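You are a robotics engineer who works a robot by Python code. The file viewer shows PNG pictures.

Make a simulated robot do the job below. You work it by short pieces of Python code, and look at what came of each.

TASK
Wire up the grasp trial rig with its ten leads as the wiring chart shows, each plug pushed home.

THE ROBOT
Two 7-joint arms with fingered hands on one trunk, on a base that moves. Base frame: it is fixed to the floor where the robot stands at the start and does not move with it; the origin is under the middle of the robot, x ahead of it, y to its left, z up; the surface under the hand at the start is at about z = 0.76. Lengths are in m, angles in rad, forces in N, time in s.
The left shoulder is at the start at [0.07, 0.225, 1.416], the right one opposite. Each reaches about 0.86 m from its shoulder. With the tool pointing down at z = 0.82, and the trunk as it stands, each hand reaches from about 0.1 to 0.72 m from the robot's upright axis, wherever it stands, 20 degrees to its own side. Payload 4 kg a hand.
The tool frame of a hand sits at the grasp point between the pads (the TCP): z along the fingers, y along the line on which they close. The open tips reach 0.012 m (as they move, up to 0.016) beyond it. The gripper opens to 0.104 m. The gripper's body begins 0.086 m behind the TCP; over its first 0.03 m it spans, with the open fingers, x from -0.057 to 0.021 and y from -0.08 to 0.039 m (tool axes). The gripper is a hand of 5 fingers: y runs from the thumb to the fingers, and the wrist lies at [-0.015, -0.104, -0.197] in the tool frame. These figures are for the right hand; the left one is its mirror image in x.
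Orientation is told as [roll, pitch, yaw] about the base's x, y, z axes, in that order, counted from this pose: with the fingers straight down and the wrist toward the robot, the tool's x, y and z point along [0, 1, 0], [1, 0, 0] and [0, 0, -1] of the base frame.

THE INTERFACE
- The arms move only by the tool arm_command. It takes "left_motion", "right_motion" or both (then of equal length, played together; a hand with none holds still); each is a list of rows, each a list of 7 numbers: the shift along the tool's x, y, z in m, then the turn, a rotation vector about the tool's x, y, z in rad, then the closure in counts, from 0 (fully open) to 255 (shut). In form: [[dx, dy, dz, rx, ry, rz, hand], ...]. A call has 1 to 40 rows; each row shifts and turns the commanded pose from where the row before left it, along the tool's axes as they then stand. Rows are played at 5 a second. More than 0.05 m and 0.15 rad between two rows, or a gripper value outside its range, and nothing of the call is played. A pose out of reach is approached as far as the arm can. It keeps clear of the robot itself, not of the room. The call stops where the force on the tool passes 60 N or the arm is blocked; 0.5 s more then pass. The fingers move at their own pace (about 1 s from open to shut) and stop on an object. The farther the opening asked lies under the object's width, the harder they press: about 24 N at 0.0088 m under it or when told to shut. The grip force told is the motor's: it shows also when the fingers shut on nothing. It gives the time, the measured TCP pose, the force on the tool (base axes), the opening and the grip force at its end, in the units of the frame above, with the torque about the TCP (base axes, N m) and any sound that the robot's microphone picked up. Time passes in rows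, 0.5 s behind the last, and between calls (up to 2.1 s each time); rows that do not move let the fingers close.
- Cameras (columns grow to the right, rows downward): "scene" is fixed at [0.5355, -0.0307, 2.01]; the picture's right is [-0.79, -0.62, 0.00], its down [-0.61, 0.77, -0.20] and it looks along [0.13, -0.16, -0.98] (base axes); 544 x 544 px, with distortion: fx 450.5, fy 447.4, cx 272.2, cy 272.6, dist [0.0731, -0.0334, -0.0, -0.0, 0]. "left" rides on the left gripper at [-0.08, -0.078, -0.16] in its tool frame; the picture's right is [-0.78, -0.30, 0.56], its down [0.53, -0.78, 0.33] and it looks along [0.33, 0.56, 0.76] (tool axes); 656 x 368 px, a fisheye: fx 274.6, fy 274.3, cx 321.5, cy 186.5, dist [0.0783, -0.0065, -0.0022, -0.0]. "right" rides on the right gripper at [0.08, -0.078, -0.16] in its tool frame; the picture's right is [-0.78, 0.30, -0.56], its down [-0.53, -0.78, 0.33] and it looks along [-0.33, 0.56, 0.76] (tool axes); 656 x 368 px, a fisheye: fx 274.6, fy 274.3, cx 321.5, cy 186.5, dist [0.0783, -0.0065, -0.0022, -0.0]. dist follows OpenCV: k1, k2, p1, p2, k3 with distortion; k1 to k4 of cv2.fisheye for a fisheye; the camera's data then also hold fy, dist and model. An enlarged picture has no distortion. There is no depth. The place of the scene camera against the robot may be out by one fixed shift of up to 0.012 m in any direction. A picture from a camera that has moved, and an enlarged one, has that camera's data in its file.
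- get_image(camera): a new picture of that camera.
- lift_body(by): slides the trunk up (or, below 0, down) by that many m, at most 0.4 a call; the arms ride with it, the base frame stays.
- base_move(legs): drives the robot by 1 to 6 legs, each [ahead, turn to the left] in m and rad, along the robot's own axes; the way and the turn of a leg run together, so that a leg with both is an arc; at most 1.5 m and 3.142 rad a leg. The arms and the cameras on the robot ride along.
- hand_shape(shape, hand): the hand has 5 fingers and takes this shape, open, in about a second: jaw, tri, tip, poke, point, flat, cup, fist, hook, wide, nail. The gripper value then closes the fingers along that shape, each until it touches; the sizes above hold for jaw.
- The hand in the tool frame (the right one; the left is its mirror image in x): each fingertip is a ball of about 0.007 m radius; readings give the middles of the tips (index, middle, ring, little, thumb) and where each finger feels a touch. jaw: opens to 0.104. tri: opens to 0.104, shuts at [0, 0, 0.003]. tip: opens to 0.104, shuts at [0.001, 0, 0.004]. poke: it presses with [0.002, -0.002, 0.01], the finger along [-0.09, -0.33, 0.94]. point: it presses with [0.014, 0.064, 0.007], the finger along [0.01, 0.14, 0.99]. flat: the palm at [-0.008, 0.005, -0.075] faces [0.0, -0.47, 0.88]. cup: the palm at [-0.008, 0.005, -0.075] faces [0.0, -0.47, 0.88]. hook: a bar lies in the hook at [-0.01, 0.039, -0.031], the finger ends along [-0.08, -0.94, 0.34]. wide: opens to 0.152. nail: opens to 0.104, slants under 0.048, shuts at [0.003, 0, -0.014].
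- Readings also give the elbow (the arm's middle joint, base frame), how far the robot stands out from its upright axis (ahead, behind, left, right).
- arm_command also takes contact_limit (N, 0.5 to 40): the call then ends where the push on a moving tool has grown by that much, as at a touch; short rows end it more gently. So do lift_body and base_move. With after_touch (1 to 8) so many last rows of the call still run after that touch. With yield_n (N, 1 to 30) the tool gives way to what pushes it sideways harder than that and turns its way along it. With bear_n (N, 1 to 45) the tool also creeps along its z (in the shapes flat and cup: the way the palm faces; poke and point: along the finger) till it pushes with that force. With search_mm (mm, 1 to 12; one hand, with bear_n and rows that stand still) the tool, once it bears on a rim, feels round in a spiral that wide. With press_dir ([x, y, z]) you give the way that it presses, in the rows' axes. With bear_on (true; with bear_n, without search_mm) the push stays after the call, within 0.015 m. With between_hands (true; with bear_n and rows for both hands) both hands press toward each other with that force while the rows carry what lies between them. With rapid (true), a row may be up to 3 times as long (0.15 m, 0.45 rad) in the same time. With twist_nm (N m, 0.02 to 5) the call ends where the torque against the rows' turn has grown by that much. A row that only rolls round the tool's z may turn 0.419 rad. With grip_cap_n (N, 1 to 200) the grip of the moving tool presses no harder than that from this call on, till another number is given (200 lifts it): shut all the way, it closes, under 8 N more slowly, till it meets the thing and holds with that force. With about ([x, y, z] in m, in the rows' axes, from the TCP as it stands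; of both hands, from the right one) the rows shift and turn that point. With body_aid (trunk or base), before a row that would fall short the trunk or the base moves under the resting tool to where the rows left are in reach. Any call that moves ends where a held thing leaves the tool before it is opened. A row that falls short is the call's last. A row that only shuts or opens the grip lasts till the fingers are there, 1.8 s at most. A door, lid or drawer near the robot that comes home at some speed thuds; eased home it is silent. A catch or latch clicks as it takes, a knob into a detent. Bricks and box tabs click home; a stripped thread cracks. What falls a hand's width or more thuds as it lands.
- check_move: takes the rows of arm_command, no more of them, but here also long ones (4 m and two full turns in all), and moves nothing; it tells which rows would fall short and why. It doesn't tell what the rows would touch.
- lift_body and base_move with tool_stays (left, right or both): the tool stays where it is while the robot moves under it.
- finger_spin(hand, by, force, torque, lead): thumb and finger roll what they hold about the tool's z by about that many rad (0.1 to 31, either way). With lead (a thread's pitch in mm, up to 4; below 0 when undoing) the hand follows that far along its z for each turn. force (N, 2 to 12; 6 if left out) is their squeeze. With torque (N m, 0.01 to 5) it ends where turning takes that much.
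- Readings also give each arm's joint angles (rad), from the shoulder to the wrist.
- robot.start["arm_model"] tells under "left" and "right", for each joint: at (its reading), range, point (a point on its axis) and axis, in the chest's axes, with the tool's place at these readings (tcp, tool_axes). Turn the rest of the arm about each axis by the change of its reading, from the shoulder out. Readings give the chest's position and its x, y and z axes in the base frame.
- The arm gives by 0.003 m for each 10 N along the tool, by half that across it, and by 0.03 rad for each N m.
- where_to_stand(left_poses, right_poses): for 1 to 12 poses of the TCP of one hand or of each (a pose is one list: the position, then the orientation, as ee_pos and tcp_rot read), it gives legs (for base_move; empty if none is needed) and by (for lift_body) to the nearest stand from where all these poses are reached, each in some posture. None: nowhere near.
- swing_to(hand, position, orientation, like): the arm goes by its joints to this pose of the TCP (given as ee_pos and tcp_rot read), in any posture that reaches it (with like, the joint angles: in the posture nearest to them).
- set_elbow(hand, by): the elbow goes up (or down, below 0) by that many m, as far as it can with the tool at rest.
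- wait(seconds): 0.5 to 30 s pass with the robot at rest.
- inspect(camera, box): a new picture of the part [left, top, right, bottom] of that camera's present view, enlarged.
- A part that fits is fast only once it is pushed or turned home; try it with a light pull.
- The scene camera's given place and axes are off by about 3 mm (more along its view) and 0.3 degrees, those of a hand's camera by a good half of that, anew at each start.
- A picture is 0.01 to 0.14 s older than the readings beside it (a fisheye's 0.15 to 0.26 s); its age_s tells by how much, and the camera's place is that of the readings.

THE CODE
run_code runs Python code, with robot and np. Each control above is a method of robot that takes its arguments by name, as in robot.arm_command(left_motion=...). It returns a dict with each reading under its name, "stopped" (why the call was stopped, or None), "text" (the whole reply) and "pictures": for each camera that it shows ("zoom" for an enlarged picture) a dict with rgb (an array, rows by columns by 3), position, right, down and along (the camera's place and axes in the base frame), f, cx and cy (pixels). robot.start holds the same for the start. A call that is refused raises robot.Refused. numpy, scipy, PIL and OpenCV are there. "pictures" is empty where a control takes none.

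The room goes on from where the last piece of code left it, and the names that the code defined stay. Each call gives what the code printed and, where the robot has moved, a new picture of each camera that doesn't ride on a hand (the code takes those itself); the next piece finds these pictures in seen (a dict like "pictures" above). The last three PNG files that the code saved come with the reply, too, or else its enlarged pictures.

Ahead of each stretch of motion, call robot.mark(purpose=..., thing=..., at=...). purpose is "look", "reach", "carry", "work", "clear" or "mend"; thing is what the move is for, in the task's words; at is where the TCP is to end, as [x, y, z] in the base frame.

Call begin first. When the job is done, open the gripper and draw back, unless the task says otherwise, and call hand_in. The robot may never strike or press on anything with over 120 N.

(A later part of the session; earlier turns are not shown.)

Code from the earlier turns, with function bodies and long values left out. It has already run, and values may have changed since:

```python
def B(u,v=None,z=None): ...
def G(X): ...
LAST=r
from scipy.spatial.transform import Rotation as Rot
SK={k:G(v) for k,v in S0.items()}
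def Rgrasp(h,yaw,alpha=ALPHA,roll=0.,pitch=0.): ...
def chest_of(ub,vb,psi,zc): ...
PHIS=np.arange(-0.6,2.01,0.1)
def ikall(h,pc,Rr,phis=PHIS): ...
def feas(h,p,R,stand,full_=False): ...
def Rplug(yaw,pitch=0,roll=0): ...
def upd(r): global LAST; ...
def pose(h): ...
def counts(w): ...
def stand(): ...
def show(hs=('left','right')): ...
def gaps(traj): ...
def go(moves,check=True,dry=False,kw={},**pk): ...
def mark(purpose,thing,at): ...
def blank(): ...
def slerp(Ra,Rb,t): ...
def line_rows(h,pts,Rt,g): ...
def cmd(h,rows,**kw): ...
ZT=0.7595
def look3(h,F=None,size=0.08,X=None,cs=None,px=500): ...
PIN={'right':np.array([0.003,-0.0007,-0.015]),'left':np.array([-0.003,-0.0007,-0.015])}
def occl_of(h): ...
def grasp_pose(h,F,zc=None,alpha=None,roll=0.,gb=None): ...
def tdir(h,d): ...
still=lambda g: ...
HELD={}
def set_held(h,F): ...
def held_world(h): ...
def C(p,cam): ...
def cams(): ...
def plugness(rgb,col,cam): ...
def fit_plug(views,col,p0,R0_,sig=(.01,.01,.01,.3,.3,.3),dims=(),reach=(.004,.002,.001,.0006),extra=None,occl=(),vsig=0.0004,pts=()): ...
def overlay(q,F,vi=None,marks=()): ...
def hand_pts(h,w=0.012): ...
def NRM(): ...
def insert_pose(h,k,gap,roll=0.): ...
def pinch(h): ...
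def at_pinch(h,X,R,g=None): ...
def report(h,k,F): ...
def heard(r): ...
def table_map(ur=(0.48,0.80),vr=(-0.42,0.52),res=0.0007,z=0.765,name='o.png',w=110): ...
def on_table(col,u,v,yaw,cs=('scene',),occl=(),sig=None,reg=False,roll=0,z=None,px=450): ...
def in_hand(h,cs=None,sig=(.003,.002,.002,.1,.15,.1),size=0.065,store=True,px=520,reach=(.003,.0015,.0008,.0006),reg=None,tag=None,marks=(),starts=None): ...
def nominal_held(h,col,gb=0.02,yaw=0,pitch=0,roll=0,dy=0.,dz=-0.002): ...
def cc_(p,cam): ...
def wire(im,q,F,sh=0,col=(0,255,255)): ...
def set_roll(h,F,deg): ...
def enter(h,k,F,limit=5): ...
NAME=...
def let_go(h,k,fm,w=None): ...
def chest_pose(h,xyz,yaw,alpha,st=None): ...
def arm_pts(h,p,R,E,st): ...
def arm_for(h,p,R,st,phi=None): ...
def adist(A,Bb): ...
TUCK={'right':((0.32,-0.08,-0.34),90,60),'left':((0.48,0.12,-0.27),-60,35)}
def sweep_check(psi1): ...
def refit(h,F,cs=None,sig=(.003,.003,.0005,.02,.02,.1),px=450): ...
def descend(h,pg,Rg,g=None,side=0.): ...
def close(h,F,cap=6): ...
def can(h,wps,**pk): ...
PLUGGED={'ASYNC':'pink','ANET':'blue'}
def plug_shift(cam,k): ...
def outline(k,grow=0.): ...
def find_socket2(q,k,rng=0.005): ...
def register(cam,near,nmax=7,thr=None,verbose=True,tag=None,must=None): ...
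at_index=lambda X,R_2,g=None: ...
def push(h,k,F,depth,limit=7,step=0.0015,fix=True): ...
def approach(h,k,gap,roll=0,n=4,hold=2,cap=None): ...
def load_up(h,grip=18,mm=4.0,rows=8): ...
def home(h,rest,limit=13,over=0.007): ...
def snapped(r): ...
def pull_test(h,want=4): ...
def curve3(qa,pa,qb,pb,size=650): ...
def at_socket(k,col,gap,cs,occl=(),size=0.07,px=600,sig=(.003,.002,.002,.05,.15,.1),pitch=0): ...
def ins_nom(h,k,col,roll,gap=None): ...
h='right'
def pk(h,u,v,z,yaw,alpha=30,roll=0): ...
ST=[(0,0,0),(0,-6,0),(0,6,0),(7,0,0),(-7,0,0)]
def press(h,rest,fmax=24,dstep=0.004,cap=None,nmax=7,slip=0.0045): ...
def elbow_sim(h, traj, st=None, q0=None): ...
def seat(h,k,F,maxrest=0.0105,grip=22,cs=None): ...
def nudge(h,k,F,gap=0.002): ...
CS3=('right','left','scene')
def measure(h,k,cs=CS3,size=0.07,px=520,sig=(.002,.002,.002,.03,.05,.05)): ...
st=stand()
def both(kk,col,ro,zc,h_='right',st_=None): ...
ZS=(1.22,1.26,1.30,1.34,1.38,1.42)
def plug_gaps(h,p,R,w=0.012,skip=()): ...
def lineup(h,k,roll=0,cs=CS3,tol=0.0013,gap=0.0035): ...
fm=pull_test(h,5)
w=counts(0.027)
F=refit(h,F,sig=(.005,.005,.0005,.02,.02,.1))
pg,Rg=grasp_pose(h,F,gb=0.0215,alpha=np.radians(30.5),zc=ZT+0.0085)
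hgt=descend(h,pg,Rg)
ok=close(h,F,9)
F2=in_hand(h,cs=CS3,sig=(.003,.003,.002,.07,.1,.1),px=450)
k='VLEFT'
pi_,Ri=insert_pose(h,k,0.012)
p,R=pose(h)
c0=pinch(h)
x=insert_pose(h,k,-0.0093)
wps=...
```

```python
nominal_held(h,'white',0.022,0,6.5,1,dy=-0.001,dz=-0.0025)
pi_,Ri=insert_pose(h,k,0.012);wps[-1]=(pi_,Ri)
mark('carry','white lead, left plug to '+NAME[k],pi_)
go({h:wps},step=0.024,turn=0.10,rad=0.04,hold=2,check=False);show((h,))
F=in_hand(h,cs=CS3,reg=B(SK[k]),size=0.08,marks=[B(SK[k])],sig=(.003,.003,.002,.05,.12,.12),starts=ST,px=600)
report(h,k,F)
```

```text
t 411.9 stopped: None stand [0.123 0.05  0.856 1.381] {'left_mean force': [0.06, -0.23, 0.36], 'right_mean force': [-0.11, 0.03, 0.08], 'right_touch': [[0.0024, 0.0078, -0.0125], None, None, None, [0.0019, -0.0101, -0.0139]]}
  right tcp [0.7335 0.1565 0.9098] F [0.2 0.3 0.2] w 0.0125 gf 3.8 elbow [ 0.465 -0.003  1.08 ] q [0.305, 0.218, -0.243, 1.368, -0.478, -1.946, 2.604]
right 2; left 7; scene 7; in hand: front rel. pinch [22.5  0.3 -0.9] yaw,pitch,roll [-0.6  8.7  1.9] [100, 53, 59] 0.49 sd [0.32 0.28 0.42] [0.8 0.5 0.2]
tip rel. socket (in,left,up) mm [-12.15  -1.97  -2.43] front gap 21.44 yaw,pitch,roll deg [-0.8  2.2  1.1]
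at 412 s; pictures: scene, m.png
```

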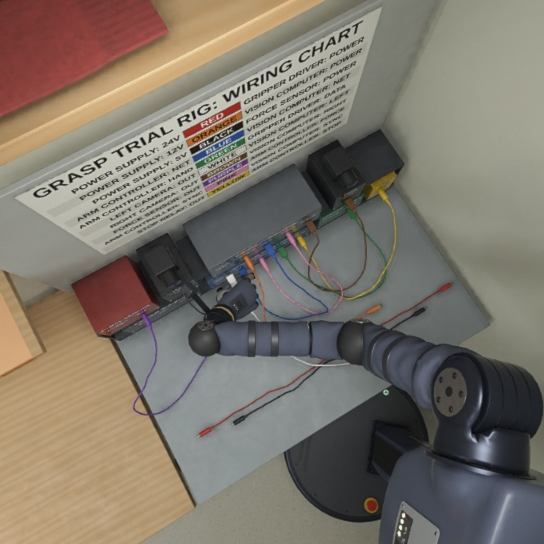

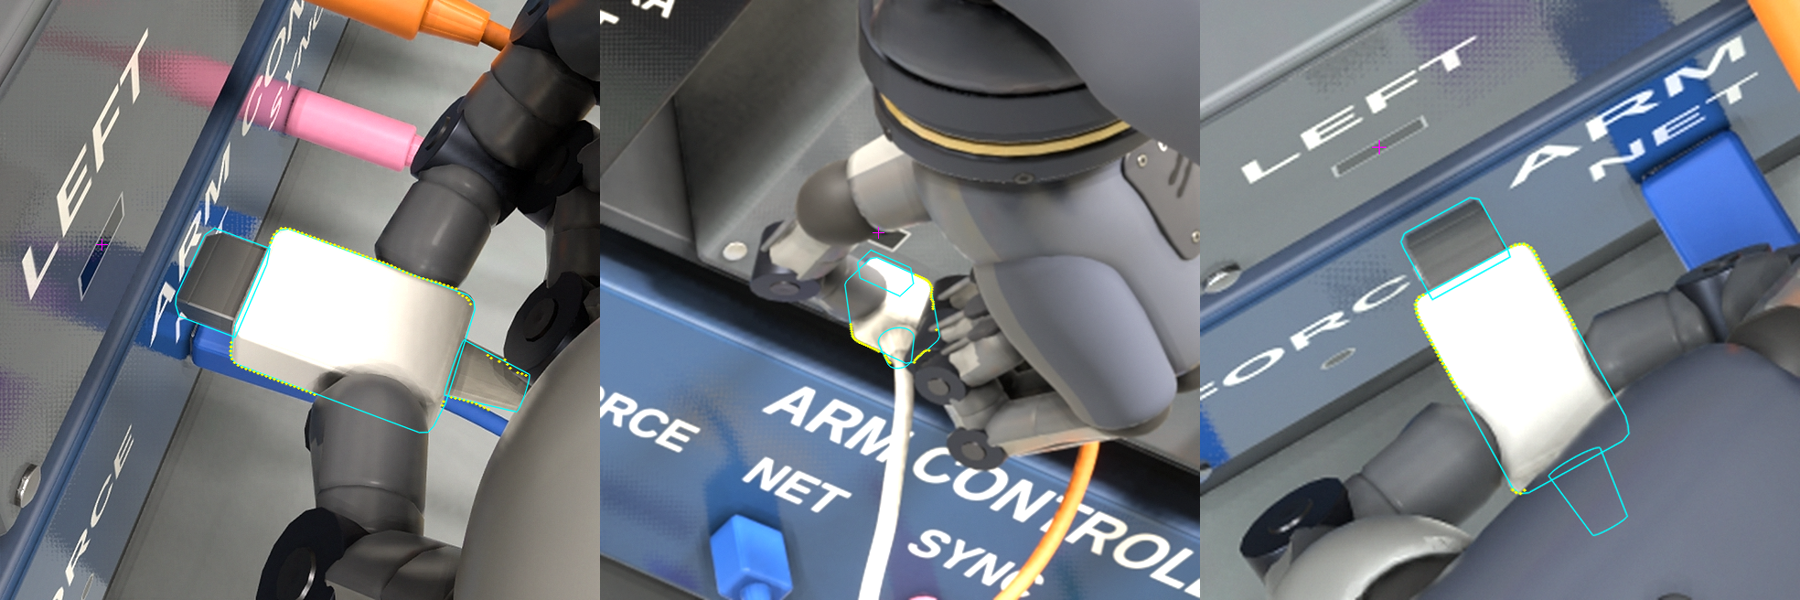

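```python
F,ok=lineup(h,k,0,tol=0.0011);print(ok);show((h,))
```

```text
gaps at home {('right', 'rig'): (0.014, 0, 2)}
right 2; left 7; scene 7; in hand: front rel. pinch [22.8 -1.4  0.3] yaw,pitch,roll [ 0.7 15.1 -0.7] [85, 41, 57] 0.63 sd [0.29 0.28 0.41] [0.8 0.6 0.3]
tip rel. socket (in,left,up) mm [-2.8   0.87  0.4 ] front gap 12.05 yaw,pitch,roll deg [ 1.6  6.  -2.6]
True
t 413.2 stopped: None stand [0.123 0.05  0.856 1.381] {'left_mean force': [0.14, -0.01, 0.16], 'right_mean force': [-0.08, 0.09, -0.03], 'right_touch': [[0.0018, 0.008, -0.0124], None, None, None, [0.0017, -0.0108, -0.0144]]}
  right tcp [0.7418 0.1602 0.9116] F [-0.4 -0.6 -0.4] w 0.0128 gf 4.1 elbow [0.475 0.005 1.084] q [0.344, 0.225, -0.237, 1.33, -0.461, -1.957, 2.55]
at 413 s; pictures: scene, m.png
```

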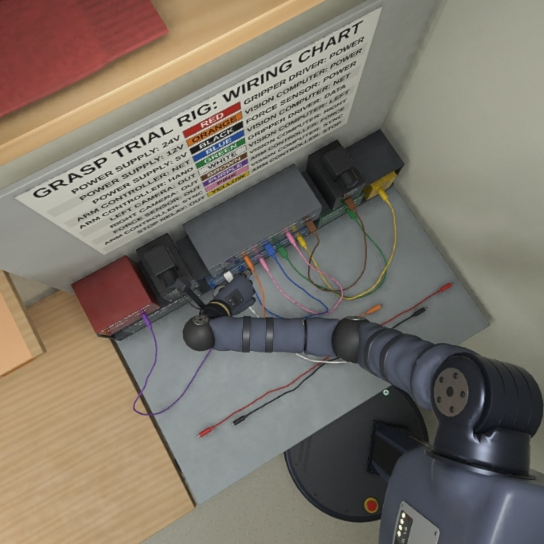

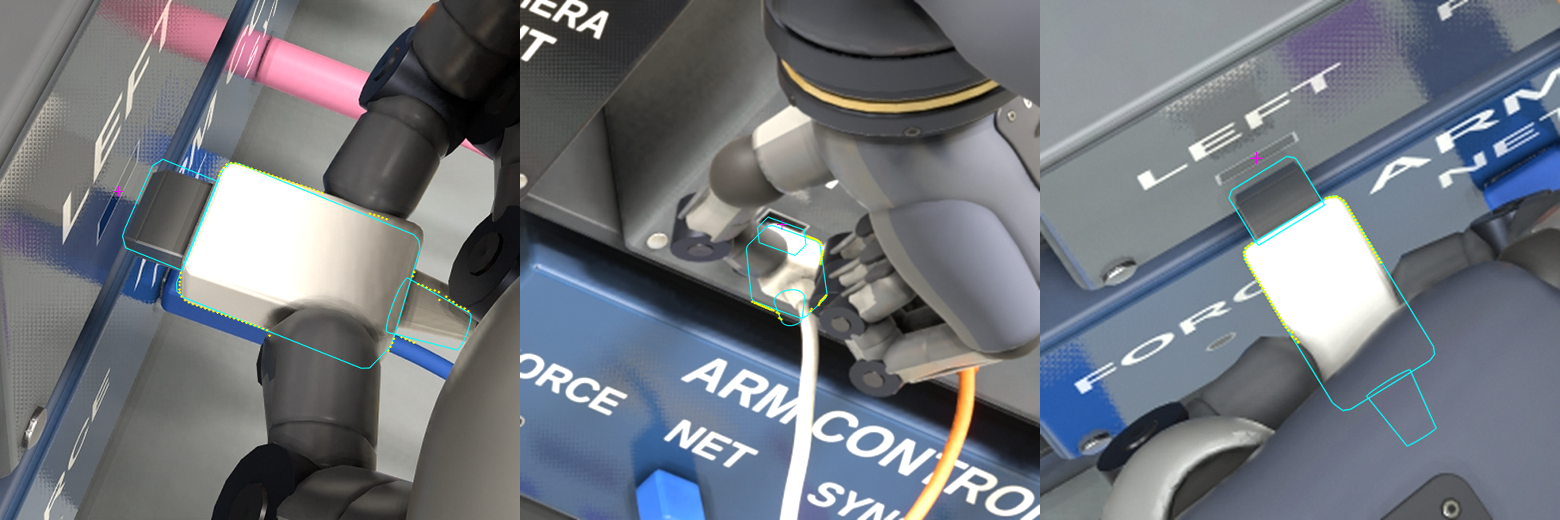

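```python
def held_from(h,col,front,ypr):
    ideal=Rgrasp(h,0).T@Rplug(0);Rl=Rot.from_euler('ZYX',np.radians([ypr[0],-ypr[1],ypr[2]])).as_matrix()
    HELD[h]=dict(col=col,p=PIN[h]+ideal@(np.array(front)*1e-3),R=ideal@Rl)
held_from(h,'white',(22.5,-0.5,-0.5),(-0.3,8.3,1.5))
F=in_hand(h,cs=CS3,reg=B(SK[k]),size=0.06,marks=[B(SK[k])],sig=(.002,.002,.002,.02,.025,.03),px=620,reach=(.0018,.001,.0006,.0005));d=report(h,k,F)
```

```text
right 2; left 7; scene 7; in hand: front rel. pinch [22.4 -1.3  0.7] yaw,pitch,roll [0.4 8.7 1.5] [92, 52, 58] 0.5 sd [0.3  0.28 0.42] [0.7 0.5 0.3]
tip rel. socket (in,left,up) mm [-3.15  0.9  -0.22] front gap 12.45 yaw,pitch,roll deg [ 1.1 -0.3 -0.4]
at 413 s; pictures: m.png
```

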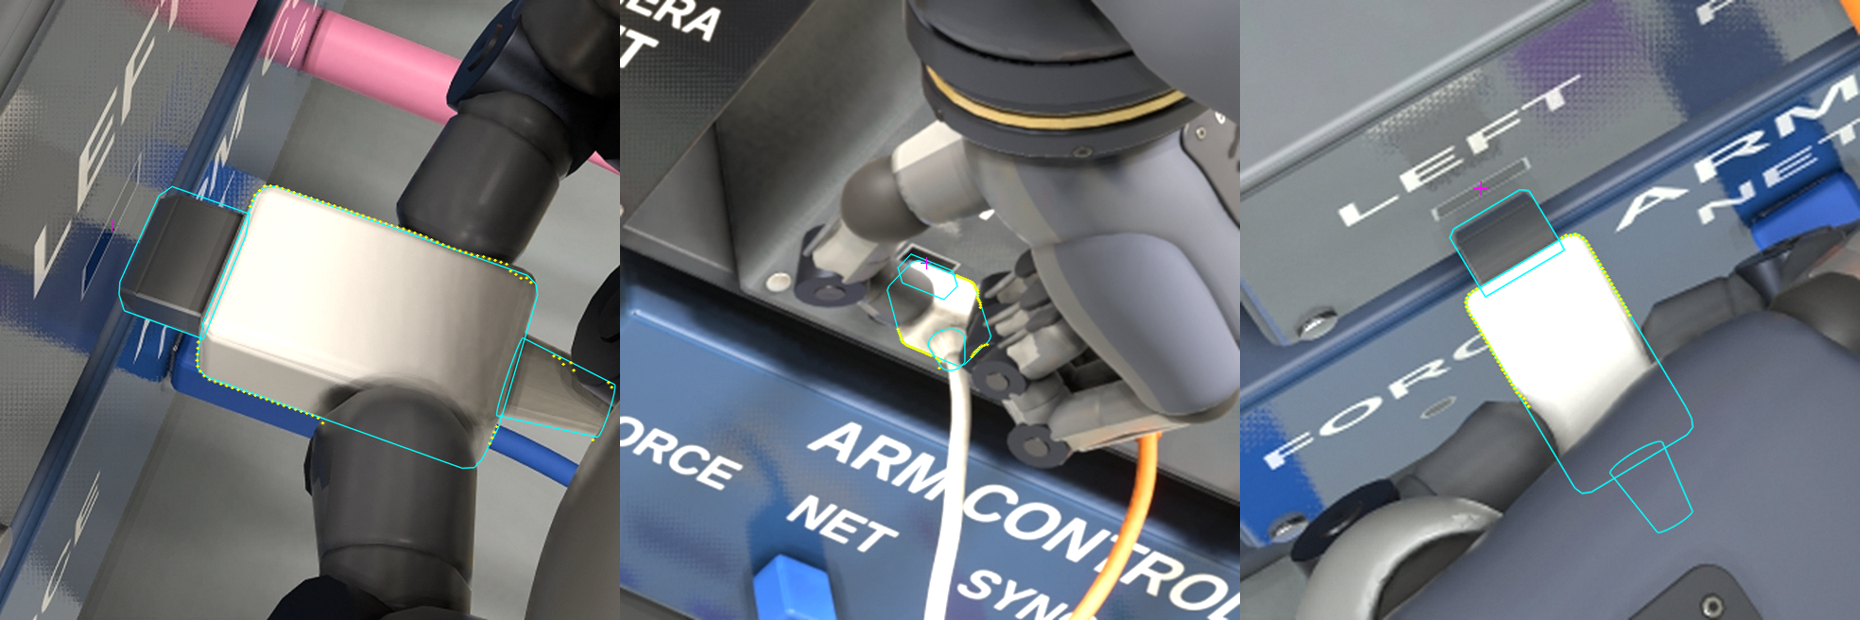

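```python
sn=seat(h,k,F,maxrest=0.0078,grip=20,cs=CS3)
```

```text
moved 7.6 mm; []
front gap now about 4.8 F [ 0.5 -0.3  0.1] True
load: moved 1.3 F [-6.4 -2.7  0.4] gf 19.9 []
home: moved 7.5 of 3.5 F [-15.9   0.2  -1.7] gf 20.1 ['heard: snap'] stopped False
snap True
at 419 s; pictures: scene, m.png
```

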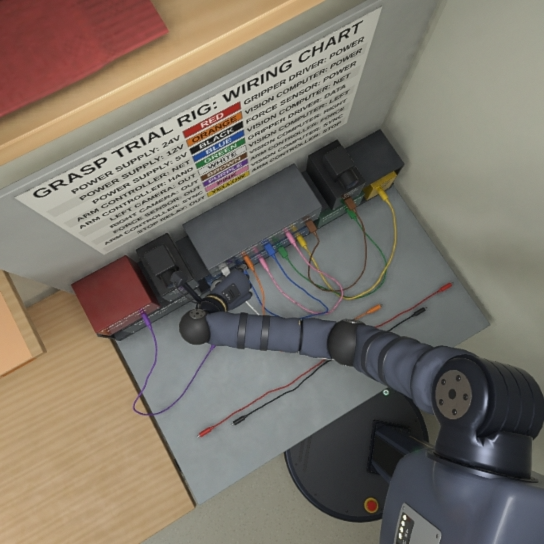

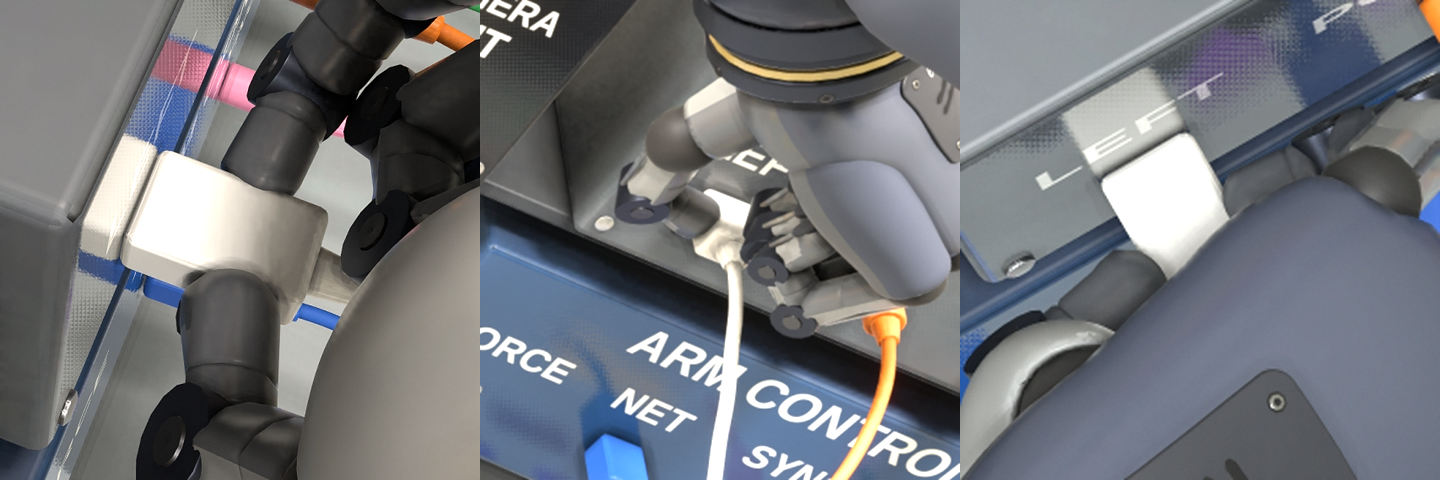

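```python
fm=pull_test(h,5)
assert fm>1.5
let_go(h,k,fm);PLUGGED[k]='white'
st=stand()
for psi in(-0.6,-0.75,-0.9):
    s=(st[0],st[1],psi);print('psi',psi)
    for kk,col,ro in[('AFORCE','purple',-0.2),('LCAM','white',0),('PS12','orange',-0.2),('PS5','black',-0.2),('FPOW','black',0),('GPOW','red',-0.3),('PS24','red',0)]:
        x=ins_nom('left',kk,col,ro);print(' ',kk,ro,[both(kk,col,ro,z,'left',s) for z in ZS],(plug_gaps('left',*x),gaps({'left':[x+(225,)]})) if psi==-0.6 else '')
    for nm,x in[('puR',pk('left',0.64,0.285,0.768,-60)),('whR',pk('left',0.41,-0.10,0.768,-100)),('orR',pk('left',0.505,-0.14,0.768,-90)),('blR',pk('left',0.438,-0.243,0.768,-90)),('reR',pk('left',0.46,-0.343,0.768,-90))]:
        print(' ',nm,[round(float(feas('left',*x,s+(zc,))),2) for zc in ZS])
blank()
```

```text
pull 1.4 N; hand back 5.5 mm []
Traceback (most recent call last):
  File "code168", line 2, in <module>
    assert fm>1.5
           ^^^^^^
AssertionError
at 420 s; pictures: scene
```

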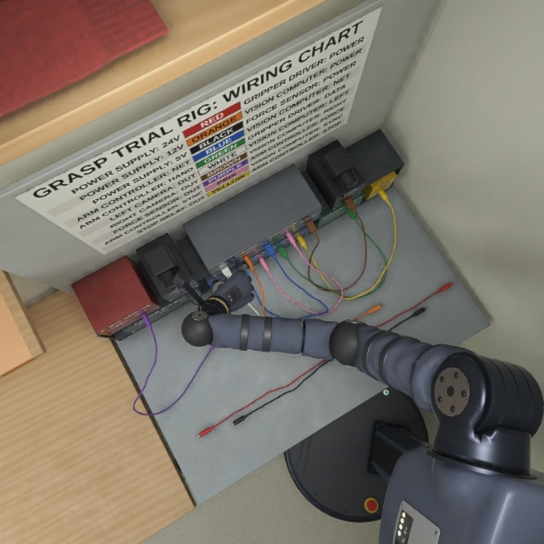

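```python
print(LAST['right_mean force'],LAST['right_grip_force'],LAST['right_fingertips'])
Fs=at_socket(k,'white',0.001,('right','scene'),occl_of(h),sig=(.003,.001,.001,.02,.04,.04),px=620,size=0.06)
```

```text
[1.11, -0.88, -1.31] 19.9 [[0.0058, 0.0124, -0.013], [-0.0093, -0.0035, -0.0583], [-0.025, -0.0035, -0.0663], [-0.0379, -0.0055, -0.0705], [0.0058, -0.0153, -0.0151]]
[93, 49] 0.48
tip rel. socket (in,left,up) mm [ 9.04 -0.14  0.43] front gap 0.26 yaw,pitch,roll deg [0.8 0.3 0.7]
at 420 s; pictures: m.png
```

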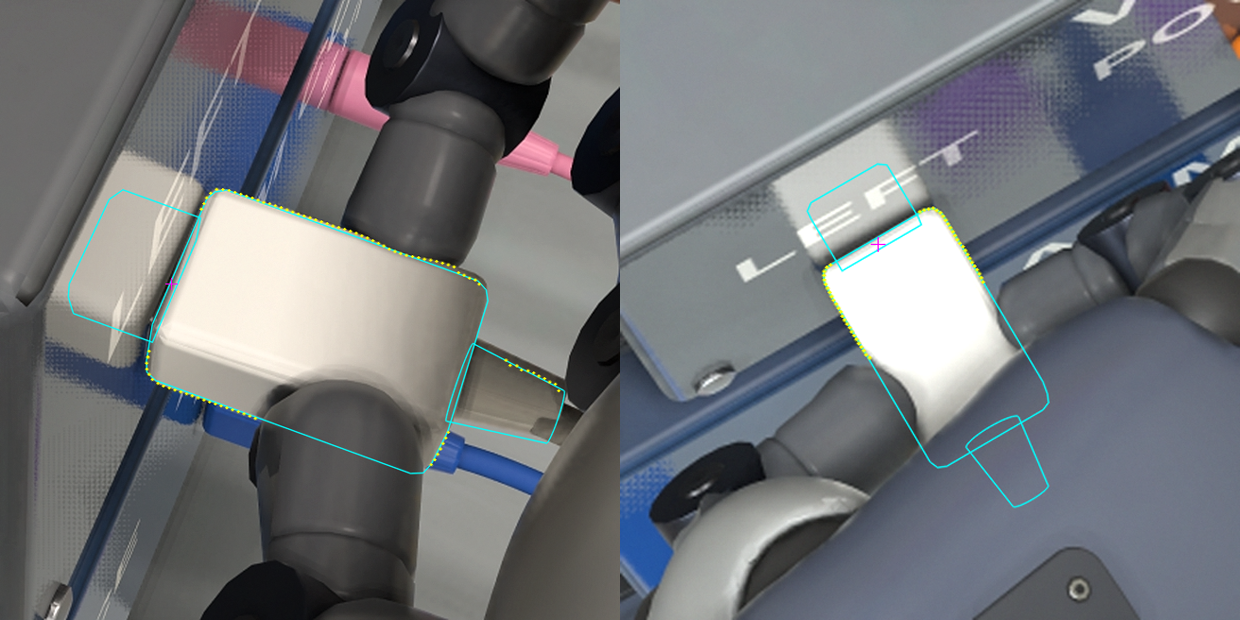

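```python
n=NRM();p,R=pose(h)
r=cmd(h,line_rows(h,[p-n*0.0022*x for x in(0.6,1,1,1)],R,255));fm=np.array(r[h+'_mean force'])@n;print('pull',round(fm,1),heard(r))
assert fm>2
let_go(h,k,fm);PLUGGED[k]='white'
Fs=at_socket(k,'white',0.001,('right','scene'),occl_of(h),sig=(.003,.001,.001,.02,.04,.04),px=350,size=0.06)
st=stand()
for psi in(-0.6,-0.75,-0.9):
    s=(st[0],st[1],psi);print('psi',psi)
    for kk,col,ro in[('AFORCE','purple',-0.2),('LCAM','white',0),('PS12','orange',-0.2),('PS5','black',-0.2),('FPOW','black',0),('GPOW','red',-0.3),('PS24','red',0)]:
        x=ins_nom('left',kk,col,ro);print(' ',kk,ro,[both(kk,col,ro,z,'left',s) for z in ZS],(plug_gaps('left',*x),gaps({'left':[x+(225,)]})) if psi==-0.6 else '')
    for nm,x in[('puR',pk('left',0.64,0.285,0.768,-60)),('whR',pk('left',0.41,-0.10,0.768,-100)),('orR',pk('left',0.505,-0.14,0.768,-90)),('blR',pk('left',0.438,-0.243,0.768,-90)),('reR',pk('left',0.46,-0.343,0.768,-90))]:
        print(' ',nm,[round(float(feas('left',*x,s+(zc,))),2) for zc in ZS])
```

```text
pull 3.2 []
[107, 62] 0.43
tip rel. socket (in,left,up) mm [ 8.84 -0.36 -0.71] front gap 0.45 yaw,pitch,roll deg [-2.8  0.5  1. ]
psi -0.6
  AFORCE -0.2 [0.21, 0.33, 0.48, 0.56, 0.59, 0.53] ({'ANET': (0.0142, 12), 'VLEFT': (0.0053, 33)}, {('left', 'rig'): (0.0143, 0, 2)})
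  LCAM 0 [0.15, 0.31, 0.39, 0.43, 0.5, 0.58] ({}, {('left', 'rig'): (0.0143, 0, 2), ('left', 'cam'): (0.0231, 0, 1)})
  PS12 -0.2 [0.5, 0.57, 0.67, 0.78, 0.76, 0.72] ({'FOUT': (0.0141, 35)}, {('left', 'rig'): (0.0143, 0, 2), ('left', 'cam'): (0.018, 0, 20)})
  PS5 -0.2 [0.58, 0.66, 0.75, 0.8, 0.81, 0.7] ({'FOUT': (0.0072, 33)}, {('left', 'rig'): (0.0143, 0, 2)})
  FPOW 0 [0.36, 0.44, 0.58, 0.67, 0.73, 0.79] ({'FOUT': (0.0133, 12)}, {('left', 'rig'): (0.0143, 0, 2)})
  GPOW -0.3 [0.22, 0.26, 0.18, -1.0, -1.0, -1.0] ({'GDATA': (0.0174, 12), 'RCAM': (0.0117, 32)}, {('left', 'rig'): (0.0143, 0, 2), ('left', 'cam'): (0.012, 0, 21)})
  PS24 0 [0.27, 0.41, 0.55, 0.63, 0.66, 0.62] ({}, {('left', 'rig'): (0.0102, 0, 21)})
  puR [0.44, 0.51, 0.55, 0.58, 0.64, 0.7]
  whR [0.4, 0.54, 0.68, 0.82, 0.75, 0.66]
  orR [0.56, 0.64, 0.71, 0.78, 0.7, 0.57]
  blR [0.48, 0.48, 0.43, 0.35, 0.24, 0.09]
  reR [0.36, 0.33, 0.27, 0.19, -0.02, -1.0]
psi -0.75
  AFORCE -0.2 [0.23, 0.34, 0.49, 0.57, 0.59, 0.53] 
  LCAM 0 [0.13, 0.3, 0.39, 0.45, 0.51, 0.57] 
  PS12 -0.2 [0.52, 0.6, 0.68, 0.71, 0.72, 0.72] 
  PS5 -0.2 [0.5, 0.59, 0.67, 0.7, 0.71, 0.73] 
  FPOW 0 [0.39, 0.49, 0.6, 0.69, 0.67, 0.69] 
  GPOW -0.3 [0.23, 0.28, 0.23, 0.25, 0.03, -1.0] 
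  PS24 0 [0.32, 0.45, 0.58, 0.65, 0.65, 0.61] 
  puR [0.4, 0.42, 0.44, 0.5, 0.54, 0.61]
  whR [0.35, 0.49, 0.63, 0.79, 0.75, 0.65]
  orR [0.48, 0.61, 0.69, 0.8, 0.72, 0.63]
  blR [0.42, 0.52, 0.59, 0.52, 0.43, 0.29]
  reR [0.45, 0.41, 0.37, 0.31, 0.19, -1.0]
psi -0.9
  AFORCE -0.2 [0.24, 0.38, 0.51, 0.58, 0.58, 0.53] 
  LCAM 0 [0.16, 0.32, 0.42, 0.48, 0.54, 0.59] 
  PS12 -0.2 [0.49, 0.58, 0.61, 0.6, 0.64, 0.66] 
  PS5 -0.2 [0.48, 0.58, 0.6, 0.6, 0.64, 0.67] 
  FPOW 0 [0.44, 0.54, 0.61, 0.58, 0.6, 0.6] 
  GPOW -0.3 [0.2, 0.24, 0.29, 0.29, 0.24, 0.03] 
  PS24 0 [0.37, 0.5, 0.6, 0.66, 0.62, 0.58] 
  puR [0.28, 0.32, 0.34, 0.4, 0.48, 0.53]
  whR [0.31, 0.44, 0.59, 0.73, 0.72, 0.59]
  orR [0.41, 0.54, 0.69, 0.79, 0.73, 0.63]
  blR [0.37, 0.49, 0.61, 0.6, 0.52, 0.41]
  reR [0.49, 0.56, 0.49, 0.39, 0.26, 0.09]
at 423 s; pictures: scene, m.png
```

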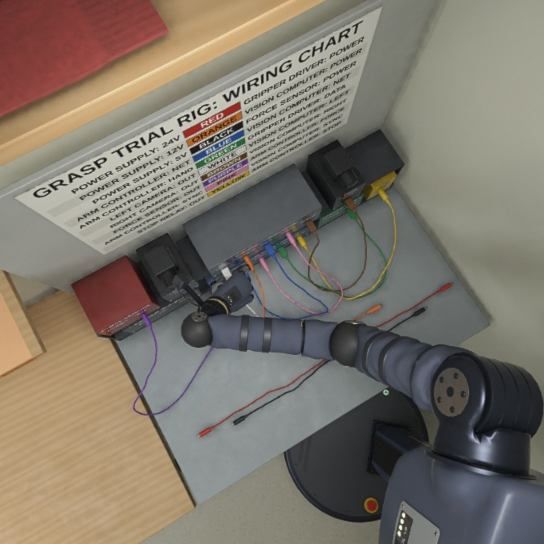

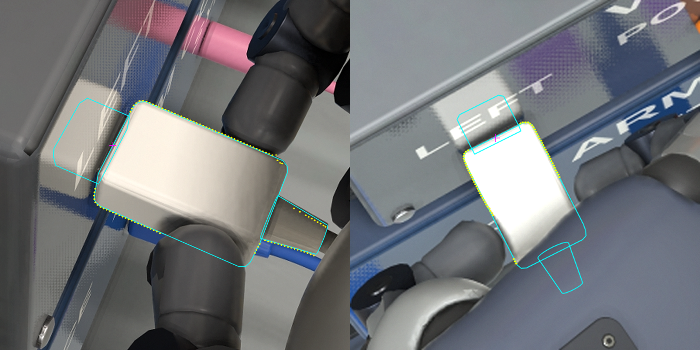

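```python
TUCK['right']=((0.28,-0.12,-0.40),88,58)
pr,Rr=chest_pose('right',*TUCK['right']);p,R=pose(h);c0=pinch(h);print(G(pr))
wr=[at_pinch(h,c0+B(-0.02,0.002,0.028),R),pk(h,0.64,0.19,0.97,25,34),pk(h,0.50,0.21,0.985,85,48),(pr,Rr)]
mark('clear','white plug in '+NAME[k],pr)
go({h:wr},step=0.034,turn=0.135,rad=0.04);show();print(sweep_check(-0.88));blank()
```

```text
[0.3973 0.1839 0.9811]
rows 21 | every row is in reach
right fingertips at the last pose, as now bent (base frame): [[0.456, 0.02, 0.992], [0.457, -0.03, 1.004], [0.462, -0.043, 0.994], [0.464, -0.054, 0.987], [0.421, 0.004, 0.994]] | {('right', 'rig'): (0.0238, 0, 2)}
t 427.5 stopped: None stand [0.123 0.051 0.856 1.382] {}
  left tcp [0.1688 0.4848 1.0529] F [ 0.3 -0.1 -0.2] w 0.0243 gf 0.0 elbow [-0.24   0.323  1.168] q [-0.508, 0.747, 0.304, 2.075, 1.642, -0.977, 0.031]
  right tcp [0.3984 0.1826 0.9818] F [-0.1 -0.1  0.4] w 0.0277 gf 0.1 elbow [ 0.496 -0.286  1.218] q [-0.532, 1.026, -0.552, 2.187, -0.948, -0.089, 2.604]
{('right', 'wall'): -0.101}
at 428 s; pictures: scene, m.png
```

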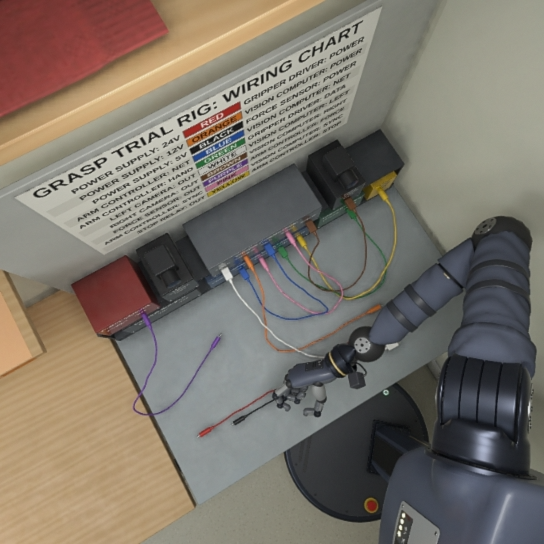

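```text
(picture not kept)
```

```python
mark('reach','purple lead, right plug',B(0.64,0.285,0.80))
upd(robot.set_elbow(hand='right',by=-0.11));sc=sweep_check(-0.88);print(G(LAST['right_elbow']),sc,LAST['stopped'])
if sc.get(('right','wall'),1)>0.05:
    upd(robot.base_move(legs=[[0,-0.88-stand()[2]]]));show()
    cams();table_map(ur=(0.33,0.80),vr=(-0.42,0.56))
blank()
```

```text
[ 0.4535 -0.2962  1.2013] {('right', 'wall'): -0.079} None
at 430 s; pictures: scene, m.png
```

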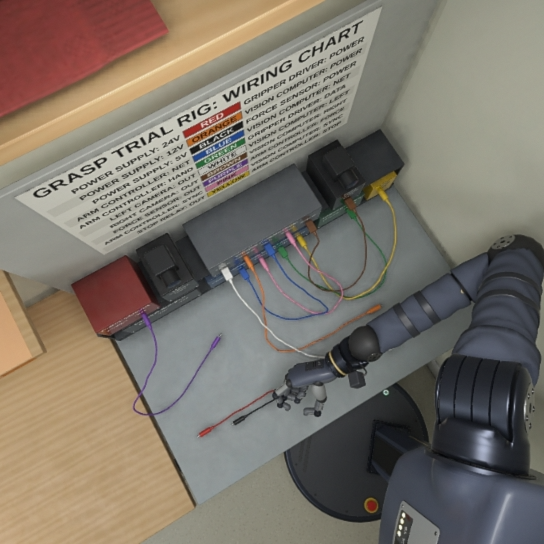

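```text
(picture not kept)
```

```python
print(LAST['text'][:300]);print(LAST['right_joint angles'])
st=stand();c,Rc=chest_of(*st);p,R=pose('right');Q,E,m,L=ikall('right',Rc.T@(p-c),Rc.T@R)
for ph,q,e,mm in list(zip(PHIS,Q,E,m))[::2]: print(round(ph,1),q.round(2),G(c+Rc@e).round(3),'rad',round(np.hypot(*e[:2]),3),round(mm,2))
```

```text
time_s: 429.8
left_ee_pos: [0.3388, 0.3853, 1.0529]
left_tcp_rot: [-0.865, -0.005, 0.311]
left_force: [-0.1, 0.8, -0.9]
left_torque: [0.02, -0.01, 0.01]
left_grip_width: 0.0243
left_grip_force: 0.1
left_shape: nail
left_fingertips: [[-0.0024, 0.0192, -0.0134], [0.0092, -0.0037, -0.0473], [0.0247, -0
[-0.648, 0.899, -0.37, 2.19, 0.962, -0.094, 0.625]
-0.6 [-0.18 -0.73  1.    2.19  0.87 -1.85 -0.62] [0.158 0.064 1.126] rad 0.039 -0.33
-0.4 [-0.35 -0.63  0.79  2.19  0.97 -1.7  -0.51] [0.147 0.011 1.116] rad 0.045 -0.22
-0.2 [-0.48 -0.49  0.62  2.19  1.06 -1.55 -0.41] [ 0.147 -0.043  1.11 ] rad 0.095 -0.09
-0.0 [-0.58 -0.35  0.48  2.19  1.13 -1.38 -0.32] [ 0.157 -0.097  1.108] rad 0.15 0.05
0.2 [-0.65 -0.19  0.36  2.19  1.19 -1.22 -0.25] [ 0.176 -0.148  1.11 ] rad 0.204 0.21
0.4 [-0.71 -0.02  0.25  2.19  1.25 -1.04 -0.18] [ 0.205 -0.195  1.116] rad 0.257 0.32
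0.6 [-0.74  0.15  0.15  2.19  1.29 -0.87 -0.11] [ 0.242 -0.234  1.126] rad 0.307 0.32
0.8 [-0.76  0.32  0.05  2.19  1.32 -0.69 -0.05] [ 0.285 -0.266  1.139] rad 0.354 0.32
1.0 [-0.76  0.49 -0.05  2.19  1.34 -0.52  0.03] [ 0.332 -0.288  1.155] rad 0.397 0.32
1.2 [-0.74  0.66 -0.16  2.19  1.33 -0.34  0.13] [ 0.383 -0.3    1.173] rad 0.435 0.32
1.4 [-0.68  0.83 -0.3   2.19  1.2  -0.16  0.35] [ 0.434 -0.3    1.192] rad 0.468 0.32
1.6 [-0.58  0.99 -0.48  2.19 -0.44 -0.06  2.08] [ 0.484 -0.29   1.212] rad 0.496 0.32
1.8 [-0.37  1.13 -0.76  2.19 -1.27 -0.21  2.99] [ 0.531 -0.27   1.232] rad 0.518 0.01
2.0 [ 0.01  1.23 -1.22  2.19 -1.34 -0.39 -3.13] [ 0.573 -0.24   1.251] rad 0.535 -0.13
at 430 s; pictures: none, as the robot has not moved
```

```python
upd(robot.set_elbow(hand='right',by=-0.083));sc=sweep_check(-0.88);print(G(LAST['right_elbow']),sc,LAST['right_joint angles'])
if sc.get(('right','wall'),1)>0.05:
    upd(robot.base_move(legs=[[0,-0.88-stand()[2]]]));show()
    cams();table_map(ur=(0.33,0.80),vr=(-0.42,0.56))
blank()
```

```text
[ 0.22   -0.2146  1.1235] {('right', 'wall'): 0.074} [-0.73, 0.065, 0.195, 2.189, 1.276, -0.951, -0.154]
t 436.2 stopped: None stand [ 0.124  0.05  -0.889  1.381] {}
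  left tcp [ 0.5443 -0.0721  1.0523] F [ 0.  -0.5 -0.1] w 0.0243 gf 0.0 elbow [0.457 0.359 1.166] q [-0.508, 0.747, 0.305, 2.075, 1.642, -0.979, 0.033]
  right tcp [ 0.2067 -0.2439  0.9823] F [ 1.  -0.3  0.4] w 0.0277 gf 0.0 elbow [-0.155 -0.003  1.121] q [-0.728, 0.068, 0.192, 2.187, 1.274, -0.948, -0.152]
at 436 s; pictures: scene, o.png, m.png
```

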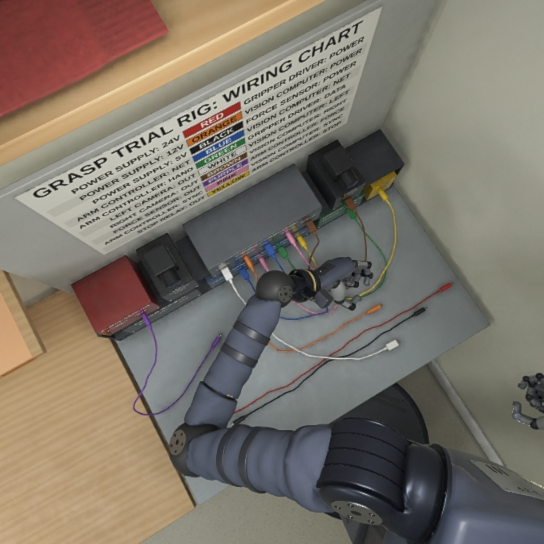

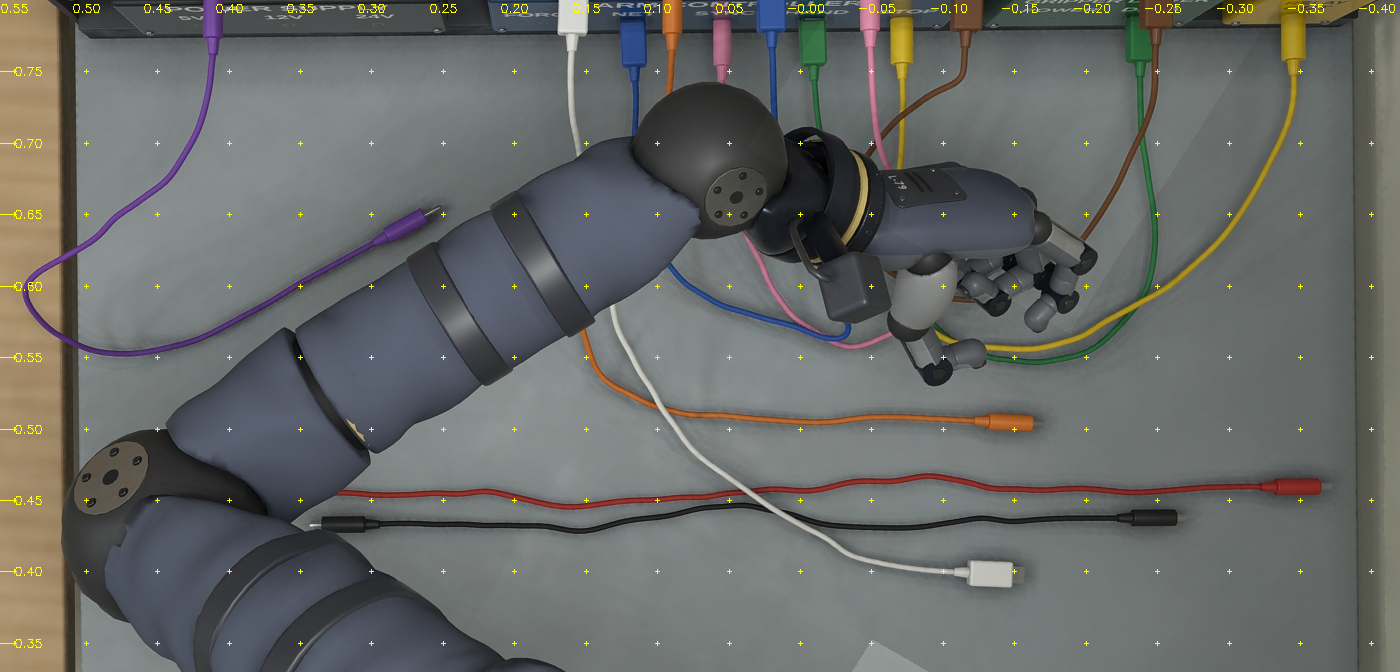

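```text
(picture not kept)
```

```python
h='left'
F=on_table('purple',0.649,0.263,-62,('scene',))
pg,Rg=grasp_pose(h,F,gb=0.022,alpha=np.radians(31));w=counts(0.0205)
wps=[pk(h,0.575,0.16,0.985,-85,40)+(w,),(pg+B(-0.008,0,0.09),Rg,w),(pg+[0,0,0.03],Rg,w)]
mark('reach','purple lead, right plug',pg)
go({h:wps},step=0.032,turn=0.11,rad=0.06,hold=2);show((h,))
F=refit(h,F,sig=(.005,.005,.0005,.02,.02,.1))
```

```text
purple [0.6492 0.2633 0.7653] yaw,pitch,roll [-61.3  -0.   -0.1] [147] 0.2
rows 22 | every row is in reach
left fingertips at the last pose, as now bent (base frame): [[0.719, 0.024, 0.795], [0.692, 0.048, 0.819], [0.686, 0.065, 0.818], [0.684, 0.078, 0.817], [0.679, 0.02, 0.797]] | {}
t 440.7 stopped: None stand [ 0.124  0.05  -0.888  1.382] {'left_mean force': [0.17, -0.31, -0.26], 'right_mean force': [0.02, 0.37, -0.2]}
  left tcp [0.6424 0.2791 0.7828] F [-0.1 -0.7  0.4] w 0.0209 gf 0.1 elbow [0.244 0.321 1.127] q [-0.709, 0.068, 0.721, 1.468, 0.951, -0.211, 0.356]
purple [0.6488 0.2647 0.7653] yaw,pitch,roll [-61.6   0.6  -0.1] [97] 0.37
at 441 s; pictures: scene, m.png
```

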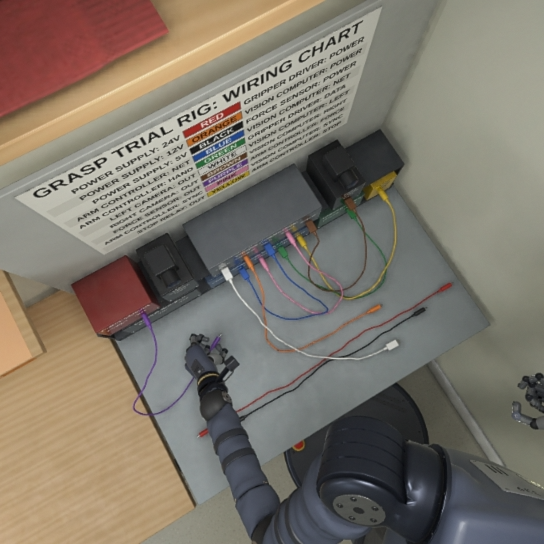

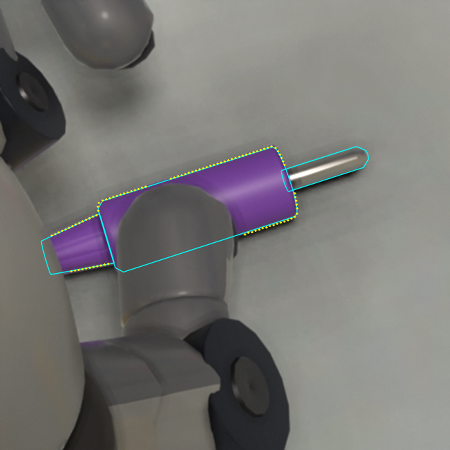

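```python
pg,Rg=grasp_pose(h,F,gb=0.0215,alpha=np.radians(31.5),zc=ZT+0.0085)
hgt=descend(h,pg,Rg)
assert hgt<0.0115
ok=close(h,F,6);print(ok);assert ok
CL=('left','right','scene')
F2=in_hand(h,cs=CL,sig=(.003,.003,.002,.07,.1,.1),px=450)
k='AFORCE';st=stand()
for ro in(0,-0.2,-0.4,-0.6,-0.8):
    x=ins_nom(h,k,'purple',ro);print(ro,plug_gaps(h,*x),gaps({h:[x+(225,)]}),both(k,'purple',ro,1.38,'left'))
```

```text
down: tips above table [8.3 9.6] F [0.5 0.5 0. ] True [None, None, None, None, [0.0015, -0.021, -0.0077]]
closed: sep 21.6 gf 6.6 [[-0.0038, 0.0087, -0.0142], [-0.0027, -0.0129, -0.0142]] [[-0.0032, 0.0045, -0.0128], None, None, None, [-0.0022, -0.009, -0.0134]]
True
in hand: front rel. pinch [23.8 -2.6 -0.5] yaw,pitch,roll [-0.7  4.7 -1.2] [119, 93, 88] 0.38 sd [0.23 0.33 0.46] [3.8 0.3 0.1]
0 {'ANET': (0.0091, 12), 'VLEFT': (0.0077, 15)} {('left', 'rig'): (0.0102, 0, 21)} 0.56
-0.2 {'ANET': (0.0142, 12), 'VLEFT': (0.0053, 33)} {('left', 'rig'): (0.0143, 0, 2)} 0.58
-0.4 {'VLEFT': (0.0082, 32)} {('left', 'rig'): (0.0143, 0, 2)} 0.6
-0.6 {'VLEFT': (0.0137, 14)} {('left', 'rig'): (0.0143, 0, 2)} 0.62
-0.8 {} {('left', 'rig'): (0.0111, 0, 21), ('left', 'cam'): (0.0161, 0, 21)} 0.64
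at 445 s; pictures: scene, m.png
```

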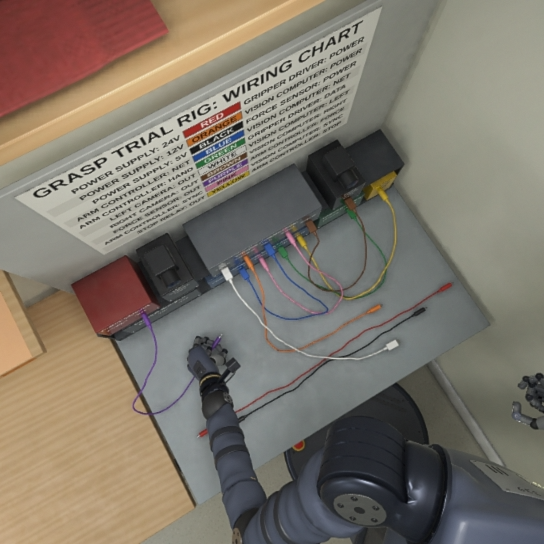

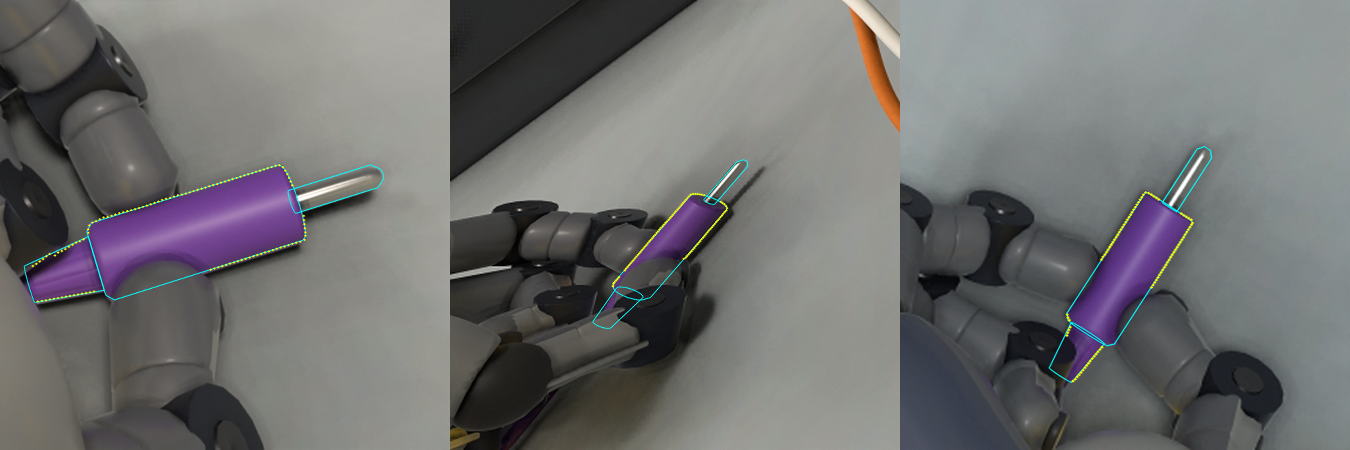

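```python
roll=-0.55
nominal_held(h,'purple',0.024,-1,7,0,dy=-0.002,dz=-0.002)
pi_,Ri=insert_pose(h,k,0.012,roll);p,R=pose(h);c0=pinch(h);ci=pi_+Ri@PIN[h]
wps=[at_pinch(h,c0+B(0,0,0.026),R,255),at_pinch(h,B(0.675,0.255,0.822),slerp(R,Ri,0.7)),at_pinch(h,ci+B(-0.008,0.025,0.002),Ri),(pi_,Ri)]
mark('carry','purple lead, right plug to '+NAME[k],pi_)
go({h:wps},step=0.018,turn=0.10,rad=0.025,hold=2);show((h,))
F=in_hand(h,cs=CL,reg=B(SK[k]),size=0.08,marks=[B(SK[k])],sig=(.003,.003,.002,.15,.15,.15),starts=ST,px=600)
report(h,k,F)
```

```text
rows 19 | every row is in reach
left fingertips at the last pose, as now bent (base frame): [[0.741, -0.097, 0.814], [0.717, -0.084, 0.842], [0.698, -0.081, 0.844], [0.686, -0.077, 0.845], [0.733, -0.114, 0.826]] | {('left', 'table'): (0.0073, 0, 1)}
t 448.6 stopped: None stand [ 0.124  0.05  -0.888  1.382] {'left_mean force': [-0.33, 0.0, -0.34], 'left_touch': [[-0.0031, 0.0039, -0.0131], None, None, None, [-0.0017, -0.007, -0.0146]], 'right_mean force': [0.0, 0.1, 0.0]}
  left tcp [0.7252 0.1759 0.8069] F [-0.  -0.2  0.4] w 0.0058 gf 3.8 elbow [0.318 0.221 1.062] q [-0.284, 0.068, 0.716, 1.62, 0.003, -1.117, 2.107]
left 2; right 3; scene 7; in hand: front rel. pinch [24.  -3.3 -2.1] yaw,pitch,roll [-3.5  6.6 -0.6] [111, 32, 68] 0.35 sd [0.29 0.36 0.4 ] [6.4 0.3 0.2]
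tip rel. socket (in,left,up) mm [-13.93  -2.3   -1.45] front gap 27.92 yaw,pitch,roll deg [ -2.8   0.8 -32.6]
at 449 s; pictures: scene, m.png
```

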